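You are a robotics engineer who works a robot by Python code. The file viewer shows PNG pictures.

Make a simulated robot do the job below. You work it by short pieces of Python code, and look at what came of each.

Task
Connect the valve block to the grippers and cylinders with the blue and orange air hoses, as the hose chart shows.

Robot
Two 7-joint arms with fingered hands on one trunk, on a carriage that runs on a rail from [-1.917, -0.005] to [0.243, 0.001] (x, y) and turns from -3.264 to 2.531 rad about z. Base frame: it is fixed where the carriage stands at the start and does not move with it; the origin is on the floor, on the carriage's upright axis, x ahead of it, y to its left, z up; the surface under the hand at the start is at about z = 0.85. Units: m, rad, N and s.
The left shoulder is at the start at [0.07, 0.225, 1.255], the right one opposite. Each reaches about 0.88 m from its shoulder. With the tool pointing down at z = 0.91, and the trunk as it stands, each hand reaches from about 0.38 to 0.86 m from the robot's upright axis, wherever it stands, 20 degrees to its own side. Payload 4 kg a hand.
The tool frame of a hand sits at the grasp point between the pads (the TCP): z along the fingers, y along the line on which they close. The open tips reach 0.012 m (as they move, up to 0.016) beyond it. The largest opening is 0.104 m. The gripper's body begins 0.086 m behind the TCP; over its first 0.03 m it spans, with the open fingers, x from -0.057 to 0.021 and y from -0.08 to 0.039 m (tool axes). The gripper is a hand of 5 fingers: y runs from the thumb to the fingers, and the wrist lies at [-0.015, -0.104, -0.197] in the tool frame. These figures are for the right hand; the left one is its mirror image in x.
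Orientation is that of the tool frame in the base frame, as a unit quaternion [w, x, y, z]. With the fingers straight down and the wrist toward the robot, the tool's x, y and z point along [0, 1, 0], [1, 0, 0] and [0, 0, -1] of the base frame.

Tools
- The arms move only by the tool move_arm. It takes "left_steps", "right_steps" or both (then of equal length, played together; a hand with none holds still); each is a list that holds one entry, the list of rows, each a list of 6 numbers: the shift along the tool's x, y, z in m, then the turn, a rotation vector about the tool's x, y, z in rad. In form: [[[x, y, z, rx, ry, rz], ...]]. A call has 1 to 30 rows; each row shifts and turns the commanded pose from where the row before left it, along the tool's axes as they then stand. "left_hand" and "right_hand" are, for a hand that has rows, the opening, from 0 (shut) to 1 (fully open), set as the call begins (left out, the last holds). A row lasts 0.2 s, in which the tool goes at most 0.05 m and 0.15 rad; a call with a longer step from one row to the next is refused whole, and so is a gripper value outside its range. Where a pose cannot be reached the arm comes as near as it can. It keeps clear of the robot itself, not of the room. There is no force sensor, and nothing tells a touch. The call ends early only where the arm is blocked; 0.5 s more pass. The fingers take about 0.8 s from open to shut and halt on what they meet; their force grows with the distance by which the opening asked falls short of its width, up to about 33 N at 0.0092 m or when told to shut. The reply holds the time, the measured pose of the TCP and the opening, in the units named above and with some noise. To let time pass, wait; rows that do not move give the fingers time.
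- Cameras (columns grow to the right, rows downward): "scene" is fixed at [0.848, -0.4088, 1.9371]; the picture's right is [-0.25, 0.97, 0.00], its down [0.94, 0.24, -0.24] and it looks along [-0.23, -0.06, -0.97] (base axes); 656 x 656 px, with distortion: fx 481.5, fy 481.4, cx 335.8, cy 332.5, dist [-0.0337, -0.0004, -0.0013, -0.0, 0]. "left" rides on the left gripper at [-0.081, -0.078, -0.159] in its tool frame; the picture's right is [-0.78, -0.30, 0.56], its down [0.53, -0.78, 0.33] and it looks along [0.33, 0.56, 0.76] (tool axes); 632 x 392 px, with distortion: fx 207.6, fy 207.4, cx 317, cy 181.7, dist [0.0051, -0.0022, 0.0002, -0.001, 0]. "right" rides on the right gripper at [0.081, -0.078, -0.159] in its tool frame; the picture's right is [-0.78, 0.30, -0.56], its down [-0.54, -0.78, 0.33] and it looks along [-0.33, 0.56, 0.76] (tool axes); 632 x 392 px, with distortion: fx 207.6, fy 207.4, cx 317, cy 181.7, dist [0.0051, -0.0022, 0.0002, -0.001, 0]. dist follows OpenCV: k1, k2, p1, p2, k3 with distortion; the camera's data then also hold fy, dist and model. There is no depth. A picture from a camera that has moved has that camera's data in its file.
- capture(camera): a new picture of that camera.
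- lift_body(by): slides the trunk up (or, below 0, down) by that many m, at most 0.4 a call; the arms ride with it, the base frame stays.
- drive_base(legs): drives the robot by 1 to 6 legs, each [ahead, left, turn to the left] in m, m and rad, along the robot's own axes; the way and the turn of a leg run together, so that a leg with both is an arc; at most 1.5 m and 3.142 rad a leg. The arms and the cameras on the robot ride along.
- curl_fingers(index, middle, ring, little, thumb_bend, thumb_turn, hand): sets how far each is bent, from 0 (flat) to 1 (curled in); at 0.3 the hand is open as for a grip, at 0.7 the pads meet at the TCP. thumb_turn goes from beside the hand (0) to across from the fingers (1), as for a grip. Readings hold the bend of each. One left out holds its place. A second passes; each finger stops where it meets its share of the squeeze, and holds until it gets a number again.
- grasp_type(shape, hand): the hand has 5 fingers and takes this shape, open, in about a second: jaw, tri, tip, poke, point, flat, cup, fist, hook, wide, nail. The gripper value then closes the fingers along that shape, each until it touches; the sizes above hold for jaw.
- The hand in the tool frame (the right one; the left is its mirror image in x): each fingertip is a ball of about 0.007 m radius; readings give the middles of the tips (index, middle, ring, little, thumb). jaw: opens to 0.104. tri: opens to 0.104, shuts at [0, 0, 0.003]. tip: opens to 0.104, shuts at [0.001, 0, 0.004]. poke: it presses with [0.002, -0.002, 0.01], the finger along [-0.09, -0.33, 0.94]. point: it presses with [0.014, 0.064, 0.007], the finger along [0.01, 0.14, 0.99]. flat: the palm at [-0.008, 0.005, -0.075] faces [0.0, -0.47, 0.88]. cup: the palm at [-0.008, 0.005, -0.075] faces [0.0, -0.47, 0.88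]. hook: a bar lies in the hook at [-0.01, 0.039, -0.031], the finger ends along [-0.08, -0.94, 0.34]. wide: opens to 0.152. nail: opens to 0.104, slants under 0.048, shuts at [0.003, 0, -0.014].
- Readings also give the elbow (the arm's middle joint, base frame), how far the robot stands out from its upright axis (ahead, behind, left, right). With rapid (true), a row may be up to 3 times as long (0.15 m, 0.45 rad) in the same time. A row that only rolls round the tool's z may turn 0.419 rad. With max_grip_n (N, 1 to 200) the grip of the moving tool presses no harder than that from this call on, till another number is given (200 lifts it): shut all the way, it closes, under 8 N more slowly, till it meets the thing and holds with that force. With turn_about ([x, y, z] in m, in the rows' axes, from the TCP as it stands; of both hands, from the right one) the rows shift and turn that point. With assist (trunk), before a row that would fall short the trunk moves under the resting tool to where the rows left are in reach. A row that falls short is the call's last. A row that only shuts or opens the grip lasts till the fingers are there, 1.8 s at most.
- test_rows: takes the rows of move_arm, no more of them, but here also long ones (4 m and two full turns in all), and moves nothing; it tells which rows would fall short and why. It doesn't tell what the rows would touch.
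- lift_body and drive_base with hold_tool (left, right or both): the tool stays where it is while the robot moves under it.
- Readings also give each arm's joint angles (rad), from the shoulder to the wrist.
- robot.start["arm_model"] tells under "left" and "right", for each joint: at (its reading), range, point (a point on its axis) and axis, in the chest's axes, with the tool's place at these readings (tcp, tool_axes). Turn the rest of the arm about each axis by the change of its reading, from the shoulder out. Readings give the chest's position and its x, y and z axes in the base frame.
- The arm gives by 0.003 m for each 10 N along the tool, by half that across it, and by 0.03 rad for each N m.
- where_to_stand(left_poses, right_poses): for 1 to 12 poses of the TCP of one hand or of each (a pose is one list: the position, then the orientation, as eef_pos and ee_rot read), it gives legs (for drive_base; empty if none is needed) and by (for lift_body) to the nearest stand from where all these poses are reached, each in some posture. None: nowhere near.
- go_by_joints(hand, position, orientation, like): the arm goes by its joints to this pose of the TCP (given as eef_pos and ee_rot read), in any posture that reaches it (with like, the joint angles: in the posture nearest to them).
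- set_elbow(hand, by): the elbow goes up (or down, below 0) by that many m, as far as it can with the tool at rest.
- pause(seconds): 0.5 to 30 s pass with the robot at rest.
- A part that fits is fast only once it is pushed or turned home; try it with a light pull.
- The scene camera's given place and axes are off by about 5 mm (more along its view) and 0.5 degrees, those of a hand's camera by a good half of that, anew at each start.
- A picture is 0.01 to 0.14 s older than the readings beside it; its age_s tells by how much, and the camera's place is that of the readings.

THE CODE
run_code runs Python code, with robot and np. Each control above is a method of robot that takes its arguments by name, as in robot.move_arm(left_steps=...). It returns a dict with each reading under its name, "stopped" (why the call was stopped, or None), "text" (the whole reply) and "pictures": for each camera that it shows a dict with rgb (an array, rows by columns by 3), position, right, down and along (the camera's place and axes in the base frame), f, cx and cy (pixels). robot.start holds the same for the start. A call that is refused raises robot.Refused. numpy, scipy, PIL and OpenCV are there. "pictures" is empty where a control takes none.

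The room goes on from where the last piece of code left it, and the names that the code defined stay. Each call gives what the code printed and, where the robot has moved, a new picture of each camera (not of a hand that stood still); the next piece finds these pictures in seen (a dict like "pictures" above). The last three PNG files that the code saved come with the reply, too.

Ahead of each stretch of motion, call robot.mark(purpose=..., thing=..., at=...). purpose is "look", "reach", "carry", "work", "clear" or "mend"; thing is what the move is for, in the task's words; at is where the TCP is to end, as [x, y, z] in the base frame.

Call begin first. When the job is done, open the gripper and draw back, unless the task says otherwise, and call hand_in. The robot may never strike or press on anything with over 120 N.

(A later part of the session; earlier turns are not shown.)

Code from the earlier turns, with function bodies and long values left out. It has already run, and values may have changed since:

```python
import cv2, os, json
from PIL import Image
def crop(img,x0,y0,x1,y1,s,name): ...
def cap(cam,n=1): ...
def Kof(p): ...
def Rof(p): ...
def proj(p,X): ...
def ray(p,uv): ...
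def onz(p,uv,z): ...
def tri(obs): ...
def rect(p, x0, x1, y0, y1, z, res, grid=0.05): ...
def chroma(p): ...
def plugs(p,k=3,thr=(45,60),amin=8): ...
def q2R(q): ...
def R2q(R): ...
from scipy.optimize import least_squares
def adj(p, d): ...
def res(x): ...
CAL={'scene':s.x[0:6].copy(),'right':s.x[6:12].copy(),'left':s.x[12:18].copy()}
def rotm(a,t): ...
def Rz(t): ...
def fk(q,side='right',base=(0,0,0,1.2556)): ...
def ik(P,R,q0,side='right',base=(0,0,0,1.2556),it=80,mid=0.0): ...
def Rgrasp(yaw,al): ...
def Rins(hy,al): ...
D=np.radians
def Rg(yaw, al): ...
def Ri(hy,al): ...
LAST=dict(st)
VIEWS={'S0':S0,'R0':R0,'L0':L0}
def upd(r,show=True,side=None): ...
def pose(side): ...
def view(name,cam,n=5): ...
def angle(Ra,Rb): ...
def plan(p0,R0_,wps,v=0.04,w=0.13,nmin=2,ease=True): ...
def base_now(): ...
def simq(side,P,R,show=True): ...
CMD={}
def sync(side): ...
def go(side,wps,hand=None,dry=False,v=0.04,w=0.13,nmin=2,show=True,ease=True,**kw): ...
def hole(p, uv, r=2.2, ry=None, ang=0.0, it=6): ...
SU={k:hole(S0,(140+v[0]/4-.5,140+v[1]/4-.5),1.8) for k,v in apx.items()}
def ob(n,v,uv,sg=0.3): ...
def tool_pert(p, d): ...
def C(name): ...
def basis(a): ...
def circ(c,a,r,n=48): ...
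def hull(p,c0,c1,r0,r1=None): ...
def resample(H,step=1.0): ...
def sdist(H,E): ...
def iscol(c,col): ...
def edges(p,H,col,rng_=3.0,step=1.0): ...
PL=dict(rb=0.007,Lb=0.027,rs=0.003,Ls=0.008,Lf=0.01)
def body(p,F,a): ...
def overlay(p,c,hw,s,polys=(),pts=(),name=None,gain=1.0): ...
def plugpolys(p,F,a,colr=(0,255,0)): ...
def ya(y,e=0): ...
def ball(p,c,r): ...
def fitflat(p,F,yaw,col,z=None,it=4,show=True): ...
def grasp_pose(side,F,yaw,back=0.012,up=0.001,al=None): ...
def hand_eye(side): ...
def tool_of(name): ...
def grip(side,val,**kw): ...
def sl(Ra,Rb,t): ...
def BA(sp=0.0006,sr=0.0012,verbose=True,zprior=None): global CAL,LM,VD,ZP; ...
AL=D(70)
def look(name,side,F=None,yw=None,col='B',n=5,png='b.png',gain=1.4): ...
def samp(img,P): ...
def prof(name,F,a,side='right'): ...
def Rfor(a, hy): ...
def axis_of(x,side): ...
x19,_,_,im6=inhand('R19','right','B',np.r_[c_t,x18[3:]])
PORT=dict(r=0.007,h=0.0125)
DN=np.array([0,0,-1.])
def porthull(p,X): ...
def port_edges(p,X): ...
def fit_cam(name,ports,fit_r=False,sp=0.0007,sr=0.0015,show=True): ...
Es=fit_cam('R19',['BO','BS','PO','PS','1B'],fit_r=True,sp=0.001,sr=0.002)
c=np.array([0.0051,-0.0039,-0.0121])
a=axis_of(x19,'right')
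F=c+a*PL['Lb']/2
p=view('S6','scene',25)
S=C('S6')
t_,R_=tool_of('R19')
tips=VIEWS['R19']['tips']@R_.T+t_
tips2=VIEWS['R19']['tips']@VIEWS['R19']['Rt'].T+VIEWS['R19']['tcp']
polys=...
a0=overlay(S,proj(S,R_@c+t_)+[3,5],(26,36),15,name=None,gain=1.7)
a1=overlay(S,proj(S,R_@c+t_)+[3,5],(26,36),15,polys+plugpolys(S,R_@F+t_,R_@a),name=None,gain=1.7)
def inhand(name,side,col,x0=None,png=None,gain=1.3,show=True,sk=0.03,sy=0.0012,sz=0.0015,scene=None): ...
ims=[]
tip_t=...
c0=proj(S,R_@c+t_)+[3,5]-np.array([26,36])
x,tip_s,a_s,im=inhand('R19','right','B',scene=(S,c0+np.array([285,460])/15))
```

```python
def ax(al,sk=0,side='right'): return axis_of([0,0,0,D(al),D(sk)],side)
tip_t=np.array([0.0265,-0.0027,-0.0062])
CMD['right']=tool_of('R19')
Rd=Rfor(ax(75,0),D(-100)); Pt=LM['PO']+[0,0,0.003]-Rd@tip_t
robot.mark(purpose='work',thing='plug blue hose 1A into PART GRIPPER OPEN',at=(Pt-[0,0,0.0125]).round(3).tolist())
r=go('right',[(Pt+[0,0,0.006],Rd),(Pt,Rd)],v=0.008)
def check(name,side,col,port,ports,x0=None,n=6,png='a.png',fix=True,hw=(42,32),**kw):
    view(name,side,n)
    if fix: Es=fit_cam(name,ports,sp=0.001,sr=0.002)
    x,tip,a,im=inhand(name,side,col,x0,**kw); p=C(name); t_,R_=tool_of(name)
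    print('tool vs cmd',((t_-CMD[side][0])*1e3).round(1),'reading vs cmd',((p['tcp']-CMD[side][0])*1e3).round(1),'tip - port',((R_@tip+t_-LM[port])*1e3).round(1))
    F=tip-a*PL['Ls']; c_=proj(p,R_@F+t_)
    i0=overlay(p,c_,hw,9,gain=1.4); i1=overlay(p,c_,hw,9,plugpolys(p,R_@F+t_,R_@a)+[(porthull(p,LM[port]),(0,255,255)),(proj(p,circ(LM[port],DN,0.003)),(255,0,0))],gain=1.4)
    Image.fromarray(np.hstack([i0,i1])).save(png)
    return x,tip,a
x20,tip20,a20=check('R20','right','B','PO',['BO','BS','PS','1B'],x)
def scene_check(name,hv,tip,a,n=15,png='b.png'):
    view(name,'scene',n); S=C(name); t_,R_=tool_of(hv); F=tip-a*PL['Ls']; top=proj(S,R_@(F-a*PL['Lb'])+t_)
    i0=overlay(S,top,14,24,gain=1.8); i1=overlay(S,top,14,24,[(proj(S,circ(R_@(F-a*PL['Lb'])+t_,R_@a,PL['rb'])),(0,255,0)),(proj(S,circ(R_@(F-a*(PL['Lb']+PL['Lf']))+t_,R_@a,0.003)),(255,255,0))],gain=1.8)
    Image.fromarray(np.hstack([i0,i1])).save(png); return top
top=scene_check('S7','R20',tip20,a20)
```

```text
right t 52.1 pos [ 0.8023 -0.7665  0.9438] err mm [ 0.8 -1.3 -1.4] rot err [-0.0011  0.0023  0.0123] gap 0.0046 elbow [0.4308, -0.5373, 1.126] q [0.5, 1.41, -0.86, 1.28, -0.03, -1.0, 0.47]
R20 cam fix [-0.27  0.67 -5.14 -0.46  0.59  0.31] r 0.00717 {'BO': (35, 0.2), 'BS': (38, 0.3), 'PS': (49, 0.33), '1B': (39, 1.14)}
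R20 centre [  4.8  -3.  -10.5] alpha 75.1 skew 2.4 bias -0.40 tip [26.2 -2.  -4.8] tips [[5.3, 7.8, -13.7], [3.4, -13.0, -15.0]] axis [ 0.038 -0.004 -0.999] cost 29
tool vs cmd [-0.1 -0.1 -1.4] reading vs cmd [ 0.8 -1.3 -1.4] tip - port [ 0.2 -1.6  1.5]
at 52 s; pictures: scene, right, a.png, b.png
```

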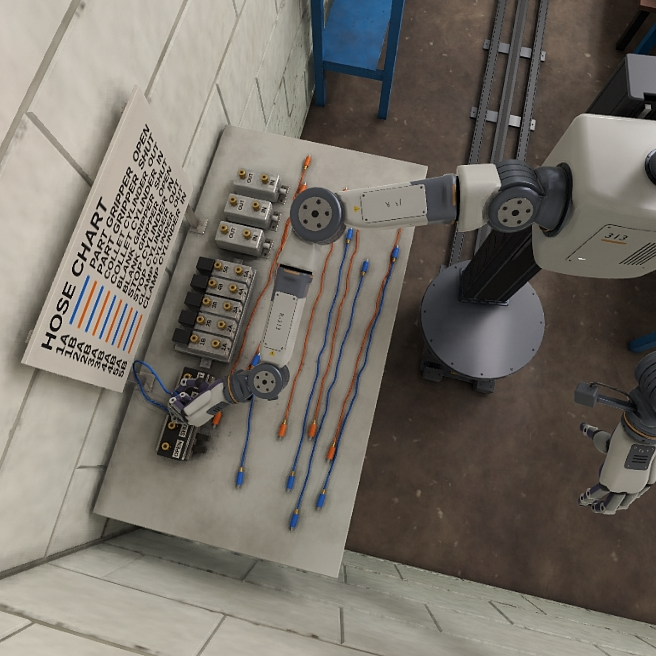

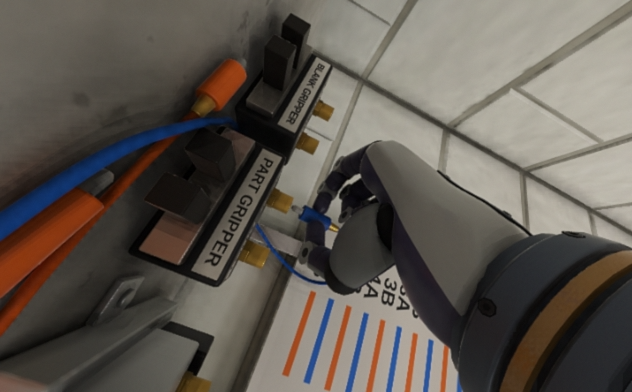

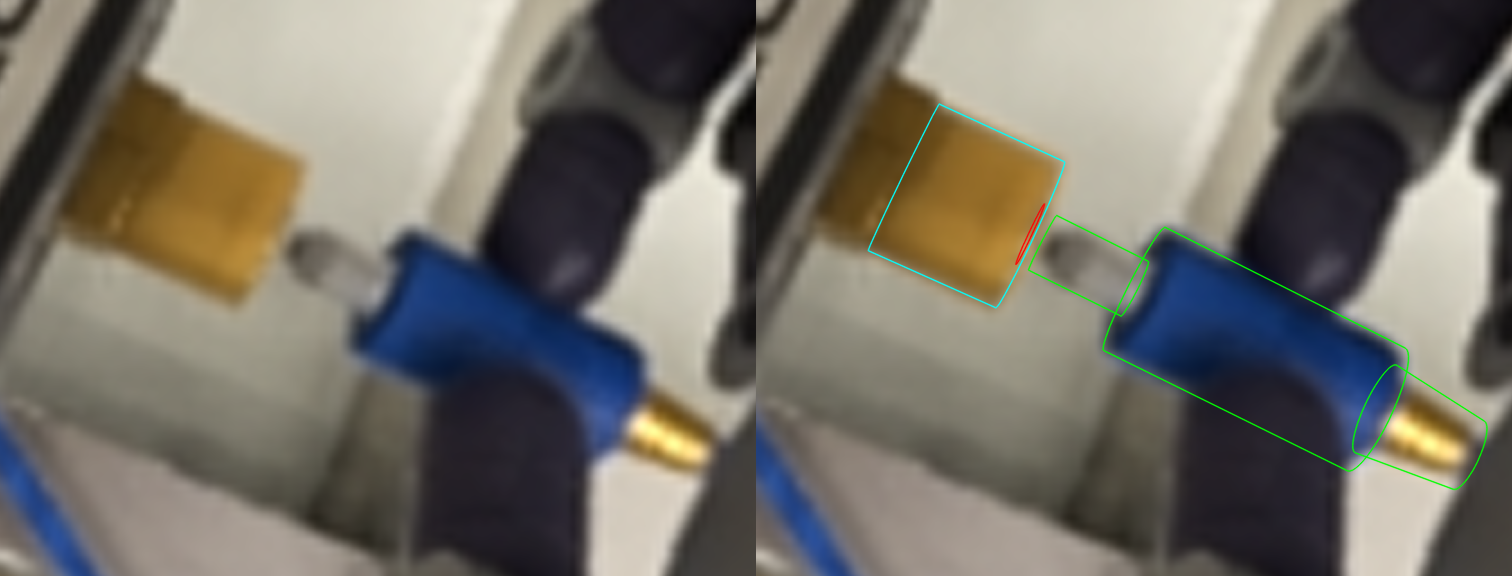

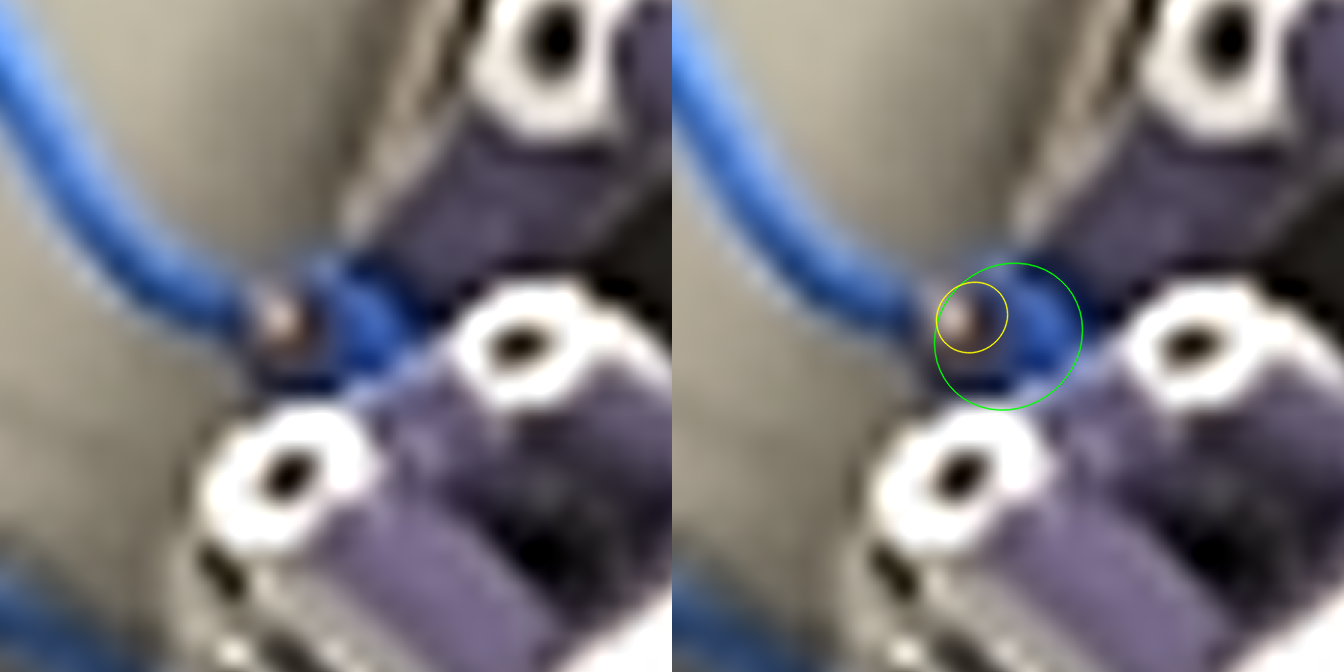

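```python
CMD['right']=tool_of('R20'); P_,R_=CMD['right']
r=go('right',[(P_+[0,0,-0.005],R_)],v=0.003,ease=False)
x21,tip21,a21=check('R21','right','B','PO',['BO','BS','PS'],x20)
```

```text
right t 53.0 pos [ 0.8012 -0.7662  0.9402] err mm [-0.2 -0.9  1.4] rot err [-0.0034 -0.0018  0.0033] gap 0.0046 elbow [0.4343, -0.5352, 1.1249] q [0.5, 1.4, -0.86, 1.27, -0.04, -1.0, 0.48]
R21 cam fix [-0.11  2.1   0.12  0.41  0.86 -0.49] r 0.0071 {'BO': (35, 0.19), 'BS': (37, 0.19), 'PS': (49, 0.37)}
R21 centre [ 3.6 -2.3 -9.6] alpha 82.5 skew 0.7 bias -0.44 tip [25.7 -2.1 -6.8] tips [[5.3, 7.8, -13.7], [3.4, -12.2, -15.4]] axis [ 0.028  0.129 -0.991] cost 16
tool vs cmd [-0.5 -0.   1.1] reading vs cmd [-0.2 -0.9  1.4] tip - port [-0.2  0.1 -1.4]
at 53 s; pictures: scene, right, a.png
```

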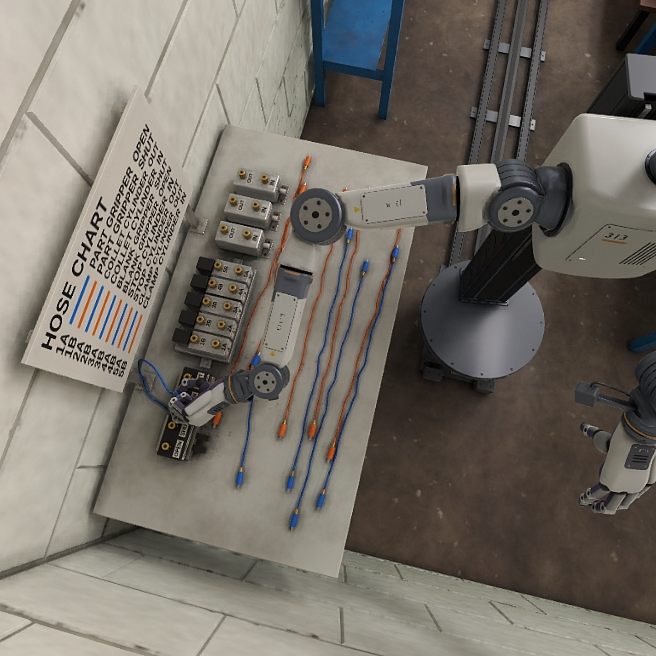

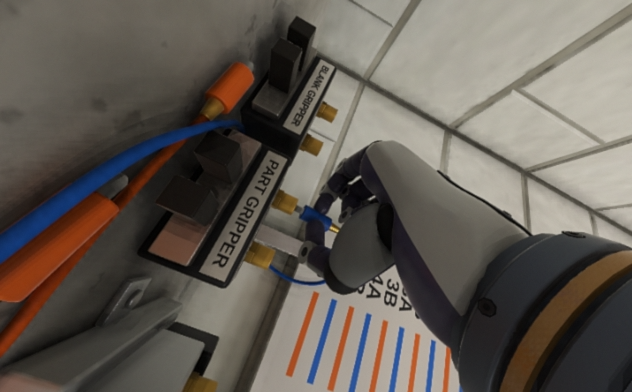

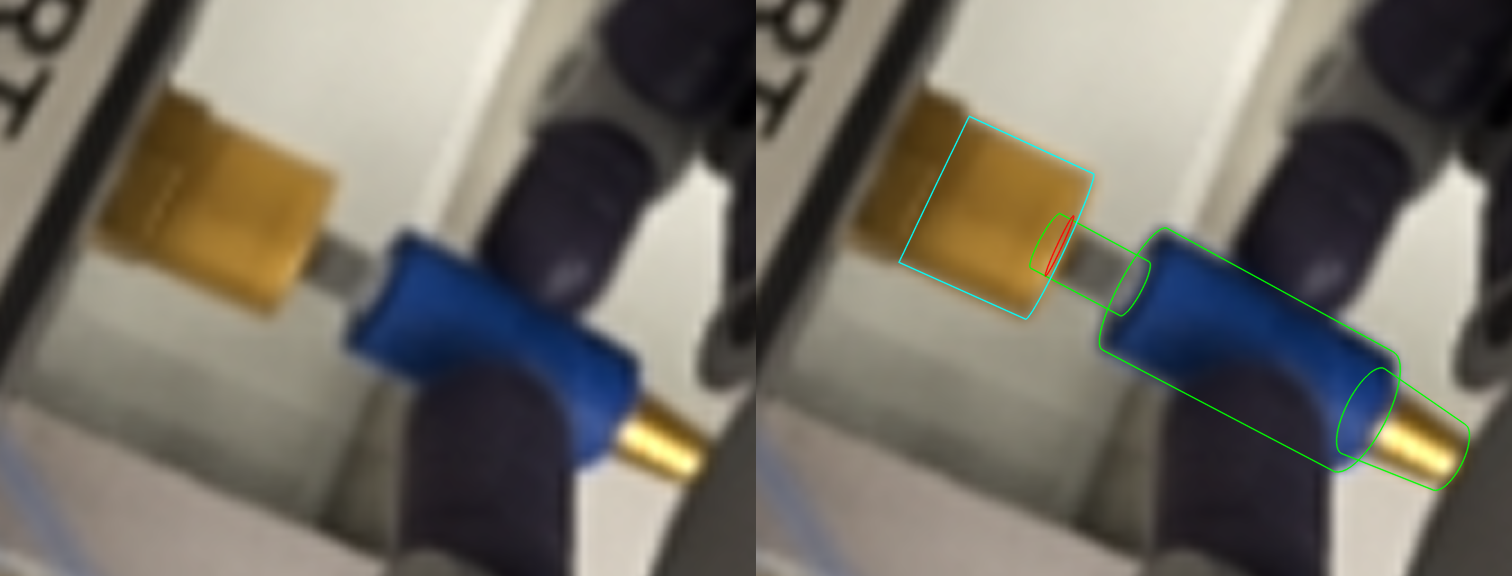

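```python
P_,R_=CMD['right']
r=go('right',[(P_+[0.0006,0.0027,-0.0005],R_),(P_+[0.0008,0.003,-0.004],R_)],v=0.0025,ease=False)
x22,tip22,a22=check('R22','right','B','PO',['BO','BS','PS'],x21)
```

```text
right t 54.2 pos [ 0.8015 -0.7638  0.938 ] err mm [-0.7 -1.5  3.2] rot err [-0.0033 -0.0012 -0.0007] gap 0.0042 elbow [0.4331, -0.534, 1.122] q [0.5, 1.39, -0.86, 1.27, -0.04, -1.01, 0.48]
R22 cam fix [-0.02  0.79  0.19 -0.88  0.98  0.24] r 0.00714 {'BO': (35, 0.19), 'BS': (36, 0.17), 'PS': (49, 0.3)}
R22 centre [  4.   -2.7 -11.1] alpha 76.0 skew 0.8 bias -0.49 tip [25.6 -2.4 -5.7] tips [[4.0, 8.7, -13.1], [2.3, -13.6, -15.3]] axis [ 0.013  0.014 -1.   ] cost 19
tool vs cmd [-0.8 -1.9  4. ] reading vs cmd [-0.7 -1.5  3.2] tip - port [-0.   0.2 -2.7]
at 54 s; pictures: scene, a.png
```

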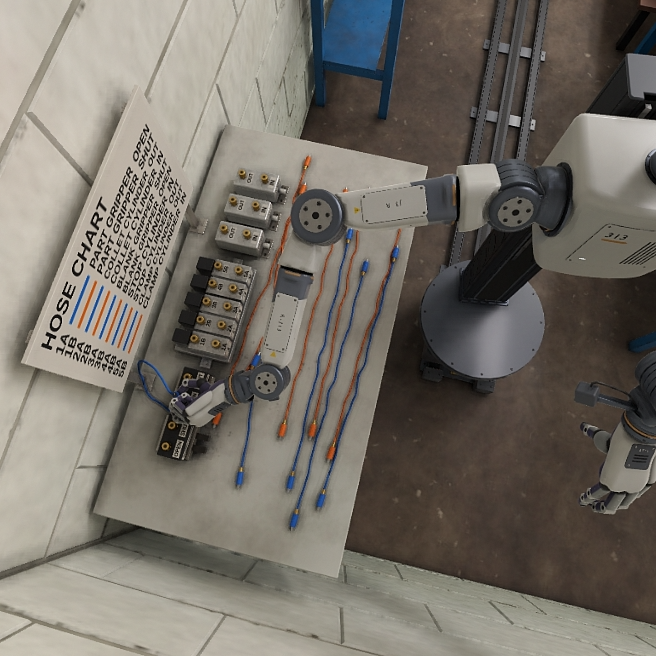

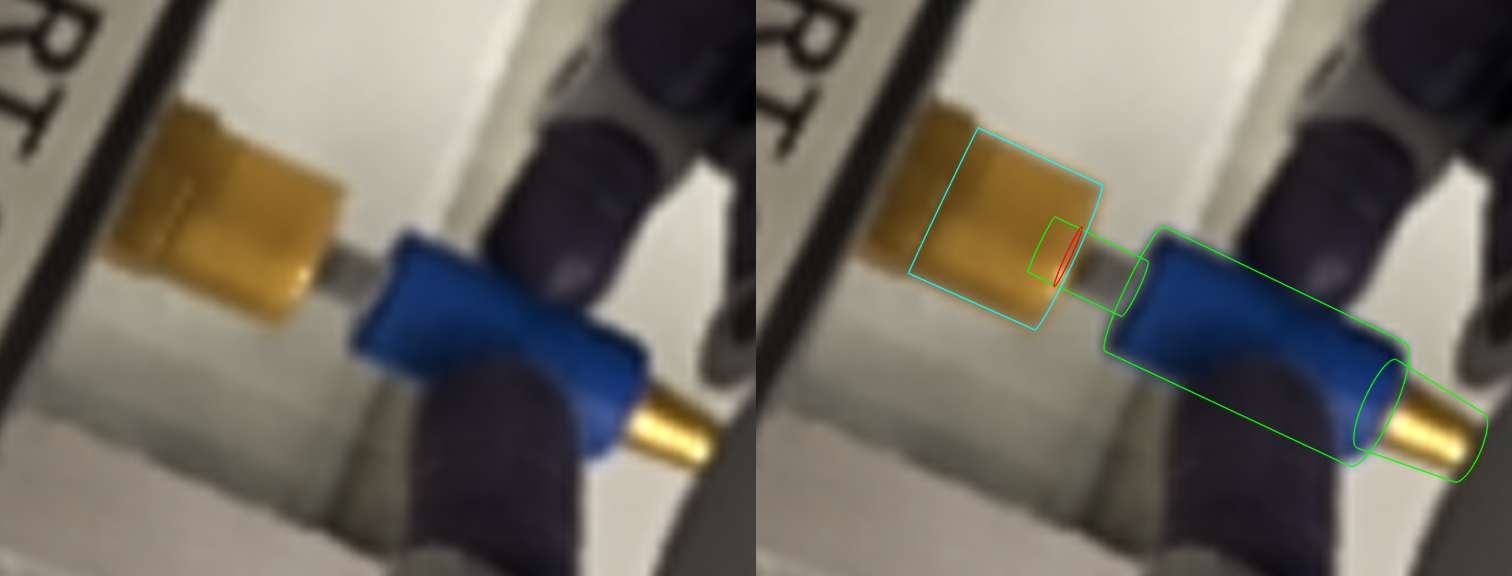

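```python
P_,R_=CMD['right']
r=go('right',[(P_+[0,-0.0005,-0.005],R_)],v=0.0025,ease=False)
x23,tip23,a23=check('R23','right','B','PO',['BO','BS','PS'],x22)
```

```text
right t 55.0 pos [ 0.803  -0.7654  0.9368] err mm [ 0.8 -2.6  7. ] rot err [-0.0027 -0.0044 -0.    ] gap 0.0042 elbow [0.4374, -0.5331, 1.1222] q [0.5, 1.39, -0.86, 1.26, -0.05, -1.0, 0.49]
R23 cam fix [-0.04  2.93 -0.13 -0.23  1.41 -0.36] r 0.00712 {'BO': (35, 0.17), 'BS': (37, 0.19), 'PS': (49, 0.32)}
R23 centre [  2.7  -2.1 -10.5] alpha 77.8 skew -1.1 bias -0.44 tip [24.5 -2.5 -5.8] tips [[4.0, 8.7, -13.1], [2.8, -11.2, -14.2]] axis [-0.012  0.05  -0.999] cost 15
tool vs cmd [-0.7 -1.5  6.4] reading vs cmd [ 0.8 -2.6  7. ] tip - port [-0.1 -0.2 -4.3]
at 55 s; pictures: scene, a.png
```

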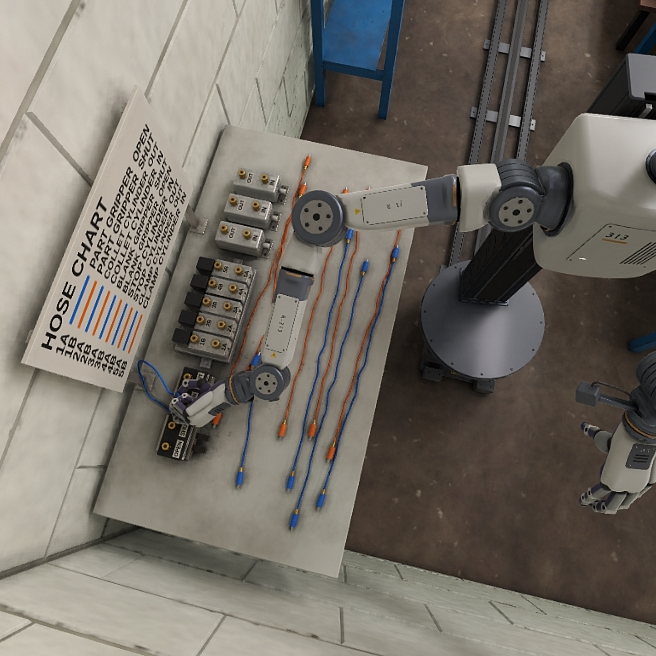

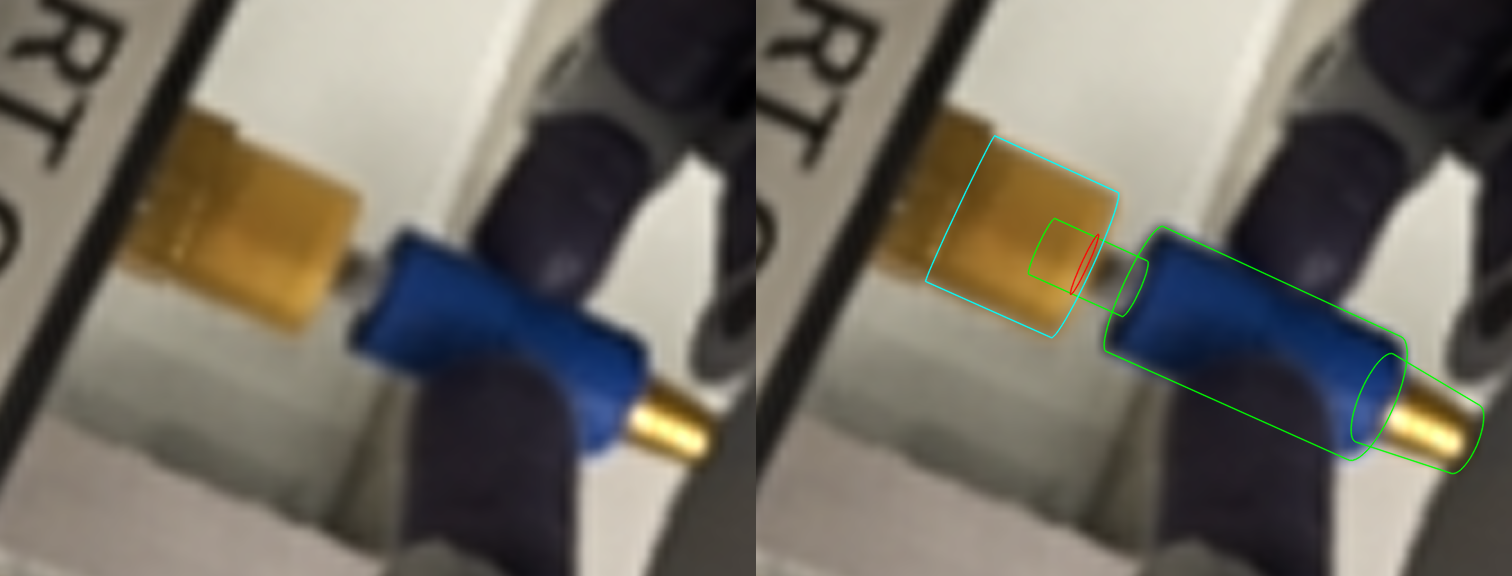

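```python
P_,R_=CMD['right']
r=go('right',[(P_+[0,0,-0.005],R_)],v=0.0025,ease=False,hand=0.0,max_grip_n=33)
x24,tip24,a24=check('R24','right','B','PO',['BO','BS','PS'],x23)
```

```text
right t 56.0 pos [ 0.8026 -0.7636  0.9308] err mm [ 0.4 -0.8  6. ] rot err [-0.0035 -0.0035  0.001 ] gap 0.0038 elbow [0.4369, -0.5319, 1.1198] q [0.49, 1.38, -0.86, 1.25, -0.06, -1.0, 0.5]
R24 cam fix [-0.08  1.24 -0.41 -0.77  1.54  0.08] r 0.00707 {'BO': (34, 0.17), 'BS': (36, 0.21), 'PS': (48, 0.37)}
R24 centre [  1.7  -1.8 -10.6] alpha 67.9 skew 1.4 bias -0.45 tip [22.3 -1.3 -2.3] tips [[4.0, 8.7, -13.1], [2.6, -11.7, -15.2]] axis [ 0.003 -0.129 -0.992] cost 26
tool vs cmd [-0.4 -1.2  6.4] reading vs cmd [ 0.4 -0.8  6. ] tip - port [ 0.7 -3.9 -8.1]
at 56 s; pictures: scene, right, a.png
```

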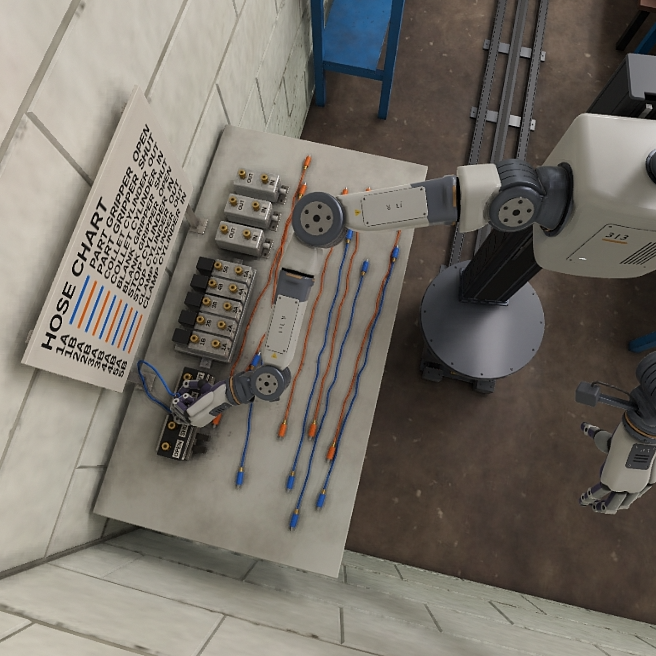

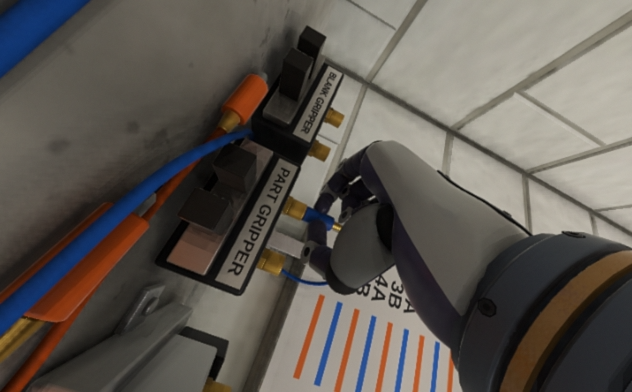

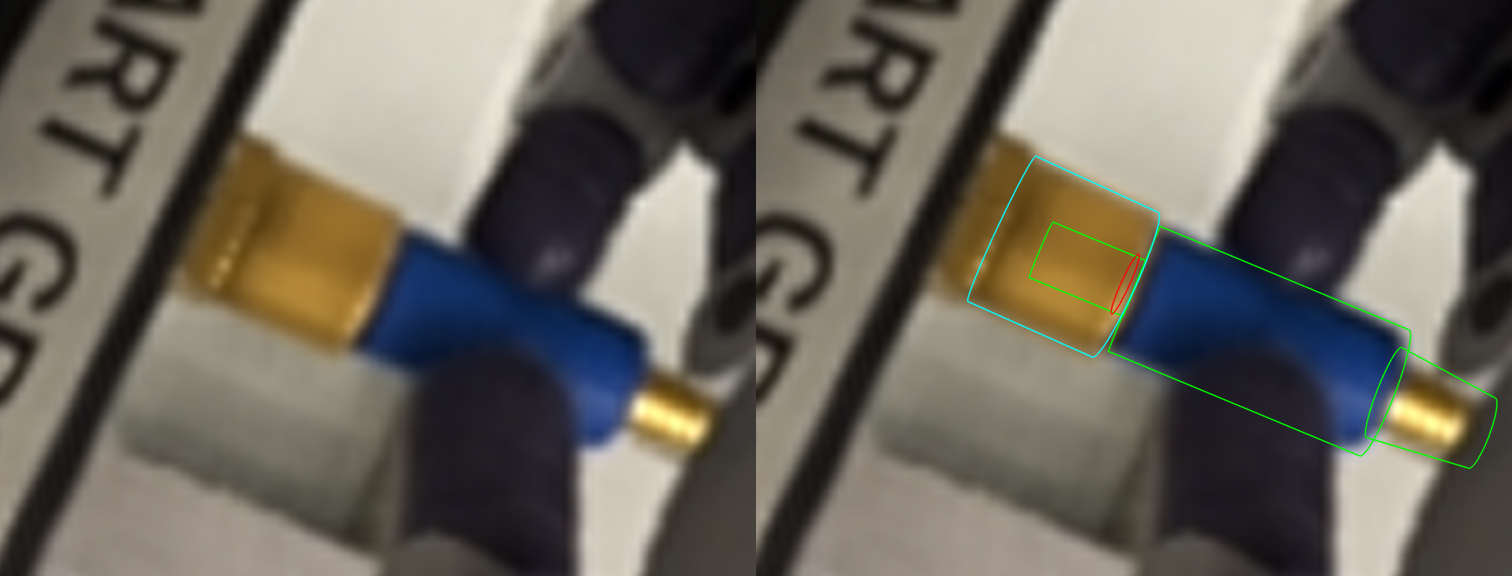

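```python
def seat(name,side,port,col,ports,n=5,png=None):
    # height of the plug's back face over the port, taking the plug as upright in the port
    view(name,side,n)
    if ports: fit_cam(name,ports,sp=0.001,sr=0.002,show=False)
    p=C(name); X=LM[port]; x=np.zeros(3)
    u=np.cross(DN,X-p['position']); u/=np.linalg.norm(u)
    f=lambda x:body(p,X+[0,0,x[0]]+u*x[1],(DN+u*x[2])/np.linalg.norm(DN+u*x[2]))
    t_,R_=tool_of(name); th=R_@p['tips'][4]+t_
    for i in range(4):
        E,O=edges(p,f(x),col,rng_=5 if i<2 else 2.5,step=0.7)
        E=E[sdist(ball(p,th,0.0075),E)>1.0] if len(E) else E
        if len(E)<8: print('no plug seen'); break
        x=least_squares(lambda x:np.r_[(sdist(f(x),E)+0.4)/0.35,x[1]/0.001,x[2]/0.1],x,x_scale=[1e-3,1e-3,.05],loss='cauchy').x
    print(name,'gap at port mm %.1f, side %.1f, lean %.1f deg'%(x[0]*1e3,x[1]*1e3,np.degrees(x[2])),'tool vs cmd',((t_-CMD[side][0])*1e3).round(1),'gap',LAST[side+'_finger_gap'])
    return x,overlay(p,proj(p,X+[0,0,0.008]),(32,26),8,[(f(x),(0,255,0))] if png else [],gain=1.4)
P_,R_=CMD['right']
r=go('right',[(P_+[0,0,-0.002],R_)],nmin=1,ease=False)
xa,ia=seat('R25','right','PO','B',['BO','BS','PS'])
robot.mark(purpose='work',thing='try the plug in PART GRIPPER OPEN with a light pull',at=(P_+[0,-0.001,0.008]).round(3).tolist())
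r=go('right',[(P_+[-0.0003,-0.001,0.008],R_)],v=0.005,ease=False)
xb,ib=seat('R26','right','PO','B',['BO','BS','PS'])
Image.fromarray(np.hstack([ia,ib])).save('a.png')
```

```text
right t 56.4 pos [ 0.8025 -0.7635  0.9306] err mm [ 0.3 -0.7  7.8] rot err [-0.0059 -0.0055  0.0029] gap 0.0038 elbow [0.4359, -0.5318, 1.1179] q [0.49, 1.38, -0.86, 1.25, -0.06, -1.0, 0.5]
R25 gap at port mm 0.3, side -0.1, lean 1.2 deg tool vs cmd [-0.6 -0.9  8.1] gap 0.0038
right t 57.4 pos [ 0.8033 -0.7652  0.9313] err mm [ 1.4 -1.4 -1.5] rot err [ 0.0015 -0.0013  0.0045] gap 0.004 elbow [0.4351, -0.5328, 1.1191] q [0.49, 1.39, -0.86, 1.26, -0.04, -1.0, 0.48]
R26 gap at port mm 0.2, side -0.0, lean 0.8 deg tool vs cmd [-0.1 -0.2 -1.1] gap 0.004
at 57 s; pictures: scene, a.png
```

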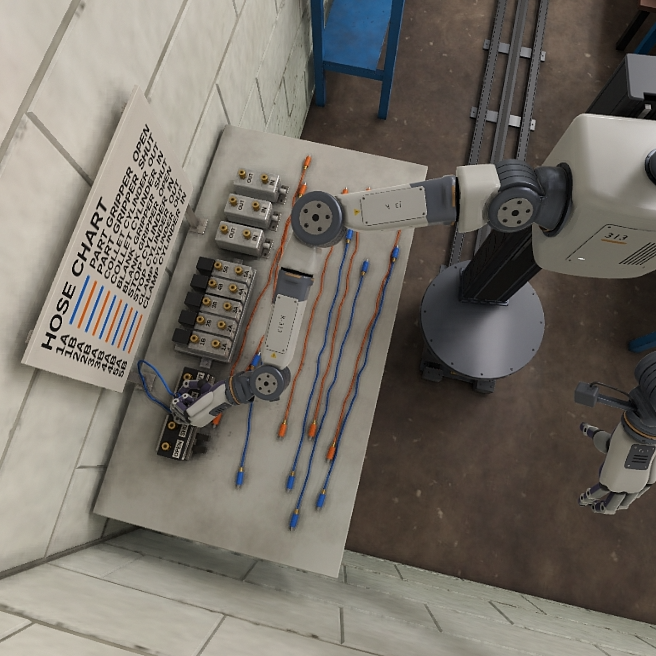

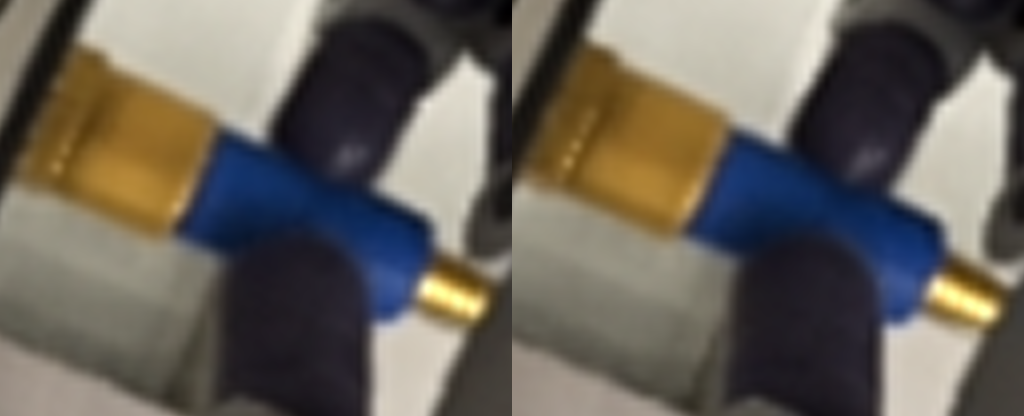

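```python
DONE={'PO':'B'}
def release(side,park,Rpark,hand=0.24,back=0.05,dry=False,mid=None):
    P_,R_=CMD[side]; h=R_[:,2].copy(); h[2]=0; h/=np.linalg.norm(h)
    wp=[(P_-0.02*h+[0,0,0.004],R_),(P_-back*h+[0,0,0.03],R_)]+(mid or [])+[(park,Rpark)]
    if dry: return go(side,wp,dry=True)
    rows,P,R=plan(P_,R_,wp,0.035,0.13)
    rows=[[0.]*6,[0.]*6]+rows
    for i in range(0,len(rows),30):
        r=upd(robot.move_arm(**{side+'_steps':[rows[i:i+30]],side+'_hand':hand}),show=False)
        if r.get('stopped'): print(r['text']); sync(side); return
    CMD[side]=(P[-1],R[-1]); print(side,'t',LAST['t'],LAST[side+'_eef_pos'],'elbow',LAST[side+'_elbow'],'q',np.round(LAST[side+'_joint angles'],2))
parkR=np.array([0.72,-0.42,1.06]); RparkR=Rg(D(10),AL)
release('right',parkR,RparkR,dry=True)
robot.mark(purpose='clear',thing='blue hose 1A, gripper end',at=parkR.tolist())
release('right',parkR,RparkR)
p=view('S8','scene',15)
Image.fromarray(rect(C('S8'),0.25,1.02,-0.95,-0.45,0.856,0.0005,0.05)).save('a.png')
S=C('S8'); X=LM['PO']+[0,0,PL['Lb']]; top=proj(S,X)
i0=overlay(S,top,14,24,gain=1.8); i1=overlay(S,top,14,24,[(proj(S,circ(X,DN,PL['rb'])),(0,255,0)),(proj(S,circ(X+[0,0,0.01],DN,0.003)),(255,255,0))],gain=1.8)
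Image.fromarray(np.hstack([i0,i1])).save('b.png')
```

```text
18 rows
sim q [ 0.81  1.65 -0.63  2.29  1.01 -1.79  2.21] margin 0.04 err 0.0000 min elbow z 1.122
every row is in reach
right fingertips at the last pose, as now bent (base frame): [[0.721, -0.43, 1.073], [0.693, -0.425, 1.112], [0.674, -0.426, 1.112], [0.661, -0.427, 1.113], [0.716, -0.41, 1.074]]
right t 62.6 [0.7192, -0.4228, 1.0579] elbow [0.3798, -0.5415, 1.2543] q [ 0.43  1.78 -0.34  2.3   1.06 -1.64  2.29]
at 63 s; pictures: scene, right, a.png, b.png
```

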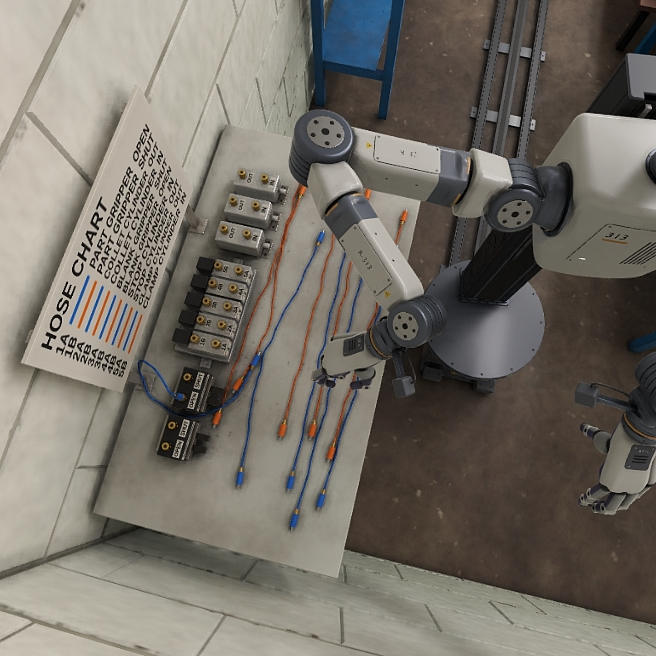

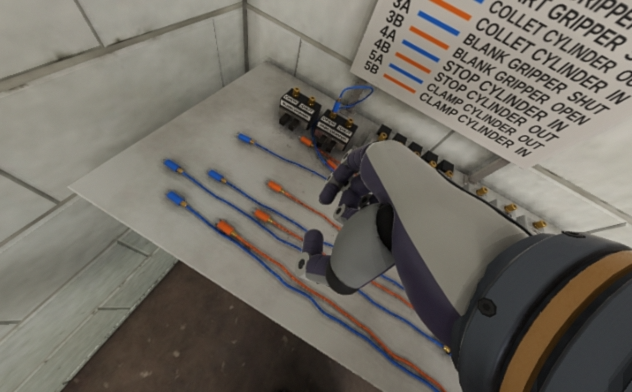

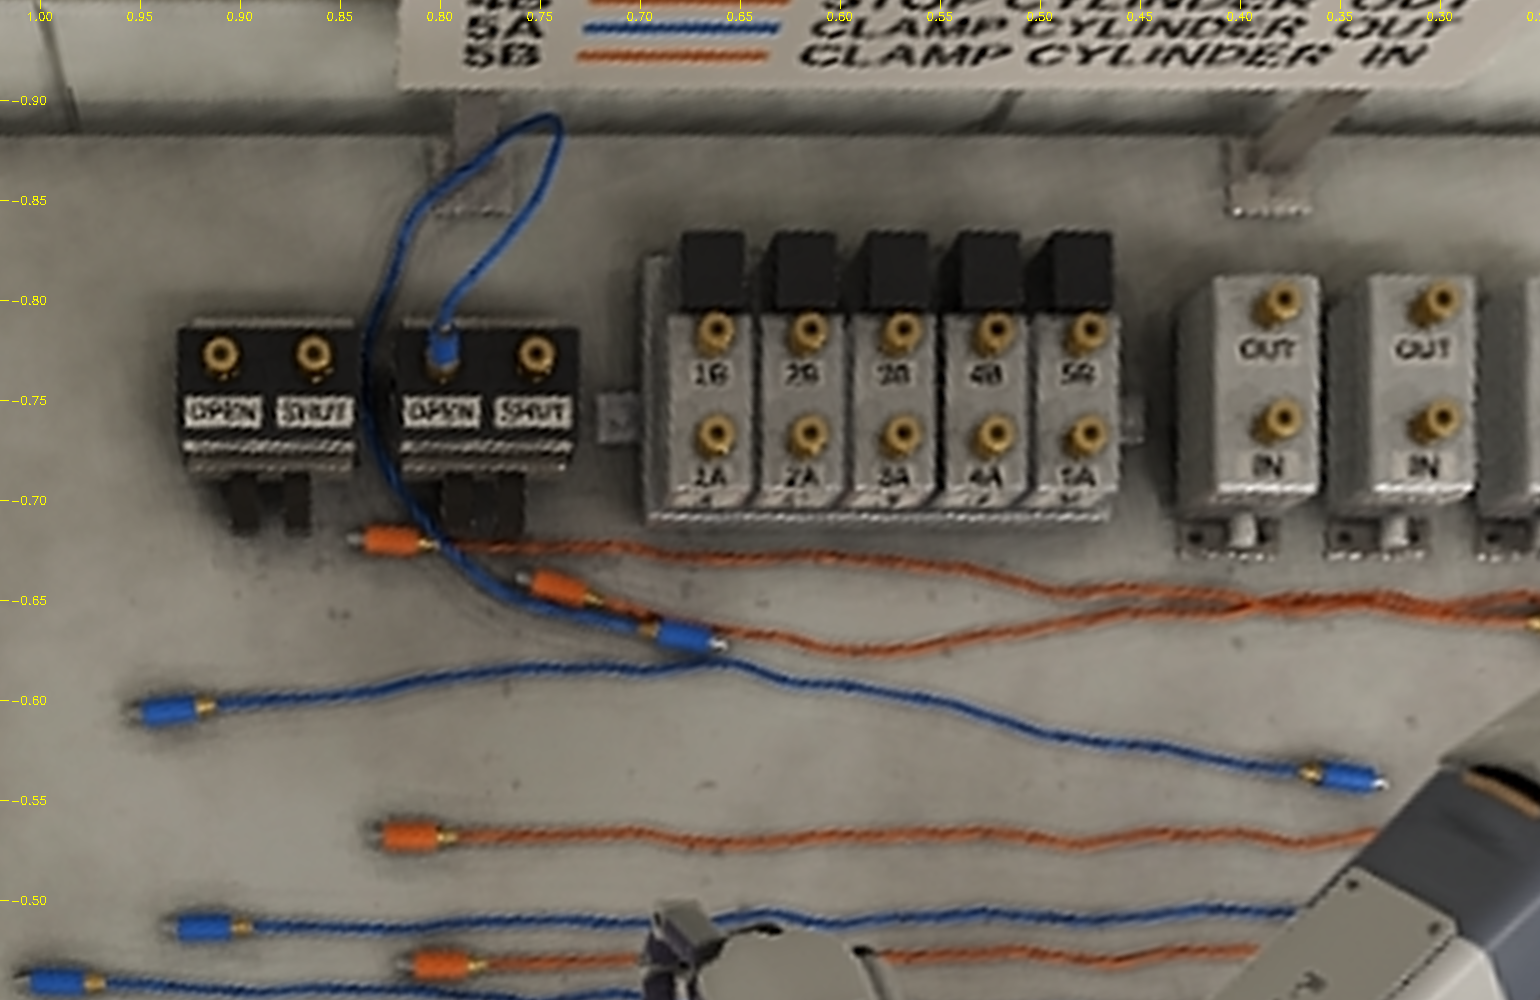

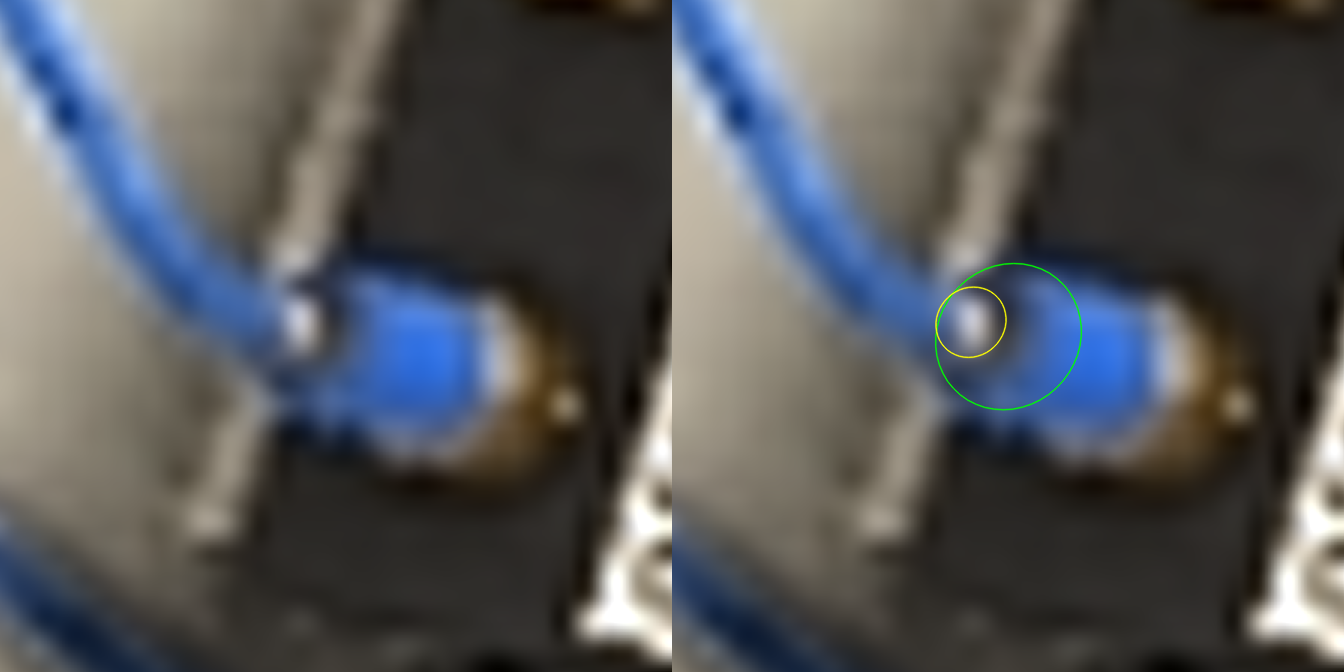

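```python
def toolview(sname,hname,side='right',res=0.0002,al=D(75)):
    S=C(sname); t_,R_=tool_of(hname)
    ys=np.arange(-0.12,0.09,res); zs=np.arange(0.02,-0.22,-res); Y,Z=np.meshgrid(ys,zs)
    X=np.stack([np.full_like(Y,0.003),Y,Z],-1)@R_.T+t_; uv=proj(S,X).astype(np.float32)
    im=cv2.remap(np.clip(S['rgbf']*1.5,0,255).astype(np.uint8),uv[...,0],uv[...,1],cv2.INTER_CUBIC)
    for g in np.arange(-0.12,0.09,0.02):
        c=int(round((g+0.12)/res)); cv2.line(im,(c,0),(c,im.shape[0]),(0,255,255),1); cv2.putText(im,'%.0f'%(g*1e3),(c+2,12),0,0.45,(255,0,0),1)
    for g in np.arange(0.0,-0.22,-0.02):
        c=int(round((0.02-g)/res)); cv2.line(im,(0,c),(im.shape[1],c),(0,255,255),1); cv2.putText(im,'%.0f'%(g*1e3),(2,c-2),0,0.45,(255,0,0),1)
    print('camera direction in tool',R_.T@(S['position']-t_)/np.linalg.norm(S['position']-t_))
    return im
Image.fromarray(toolview('S7','R20')).save('a.png')
p=C('R20'); t_,R_=tool_of('R20')
im=overlay(p,(370,215),(110,95),5,gain=1.8); Image.fromarray(im).save('b.png')
```

```text
camera direction in tool [-0.817782   -0.02343319 -0.57505086]
at 63 s; pictures: a.png, b.png
```

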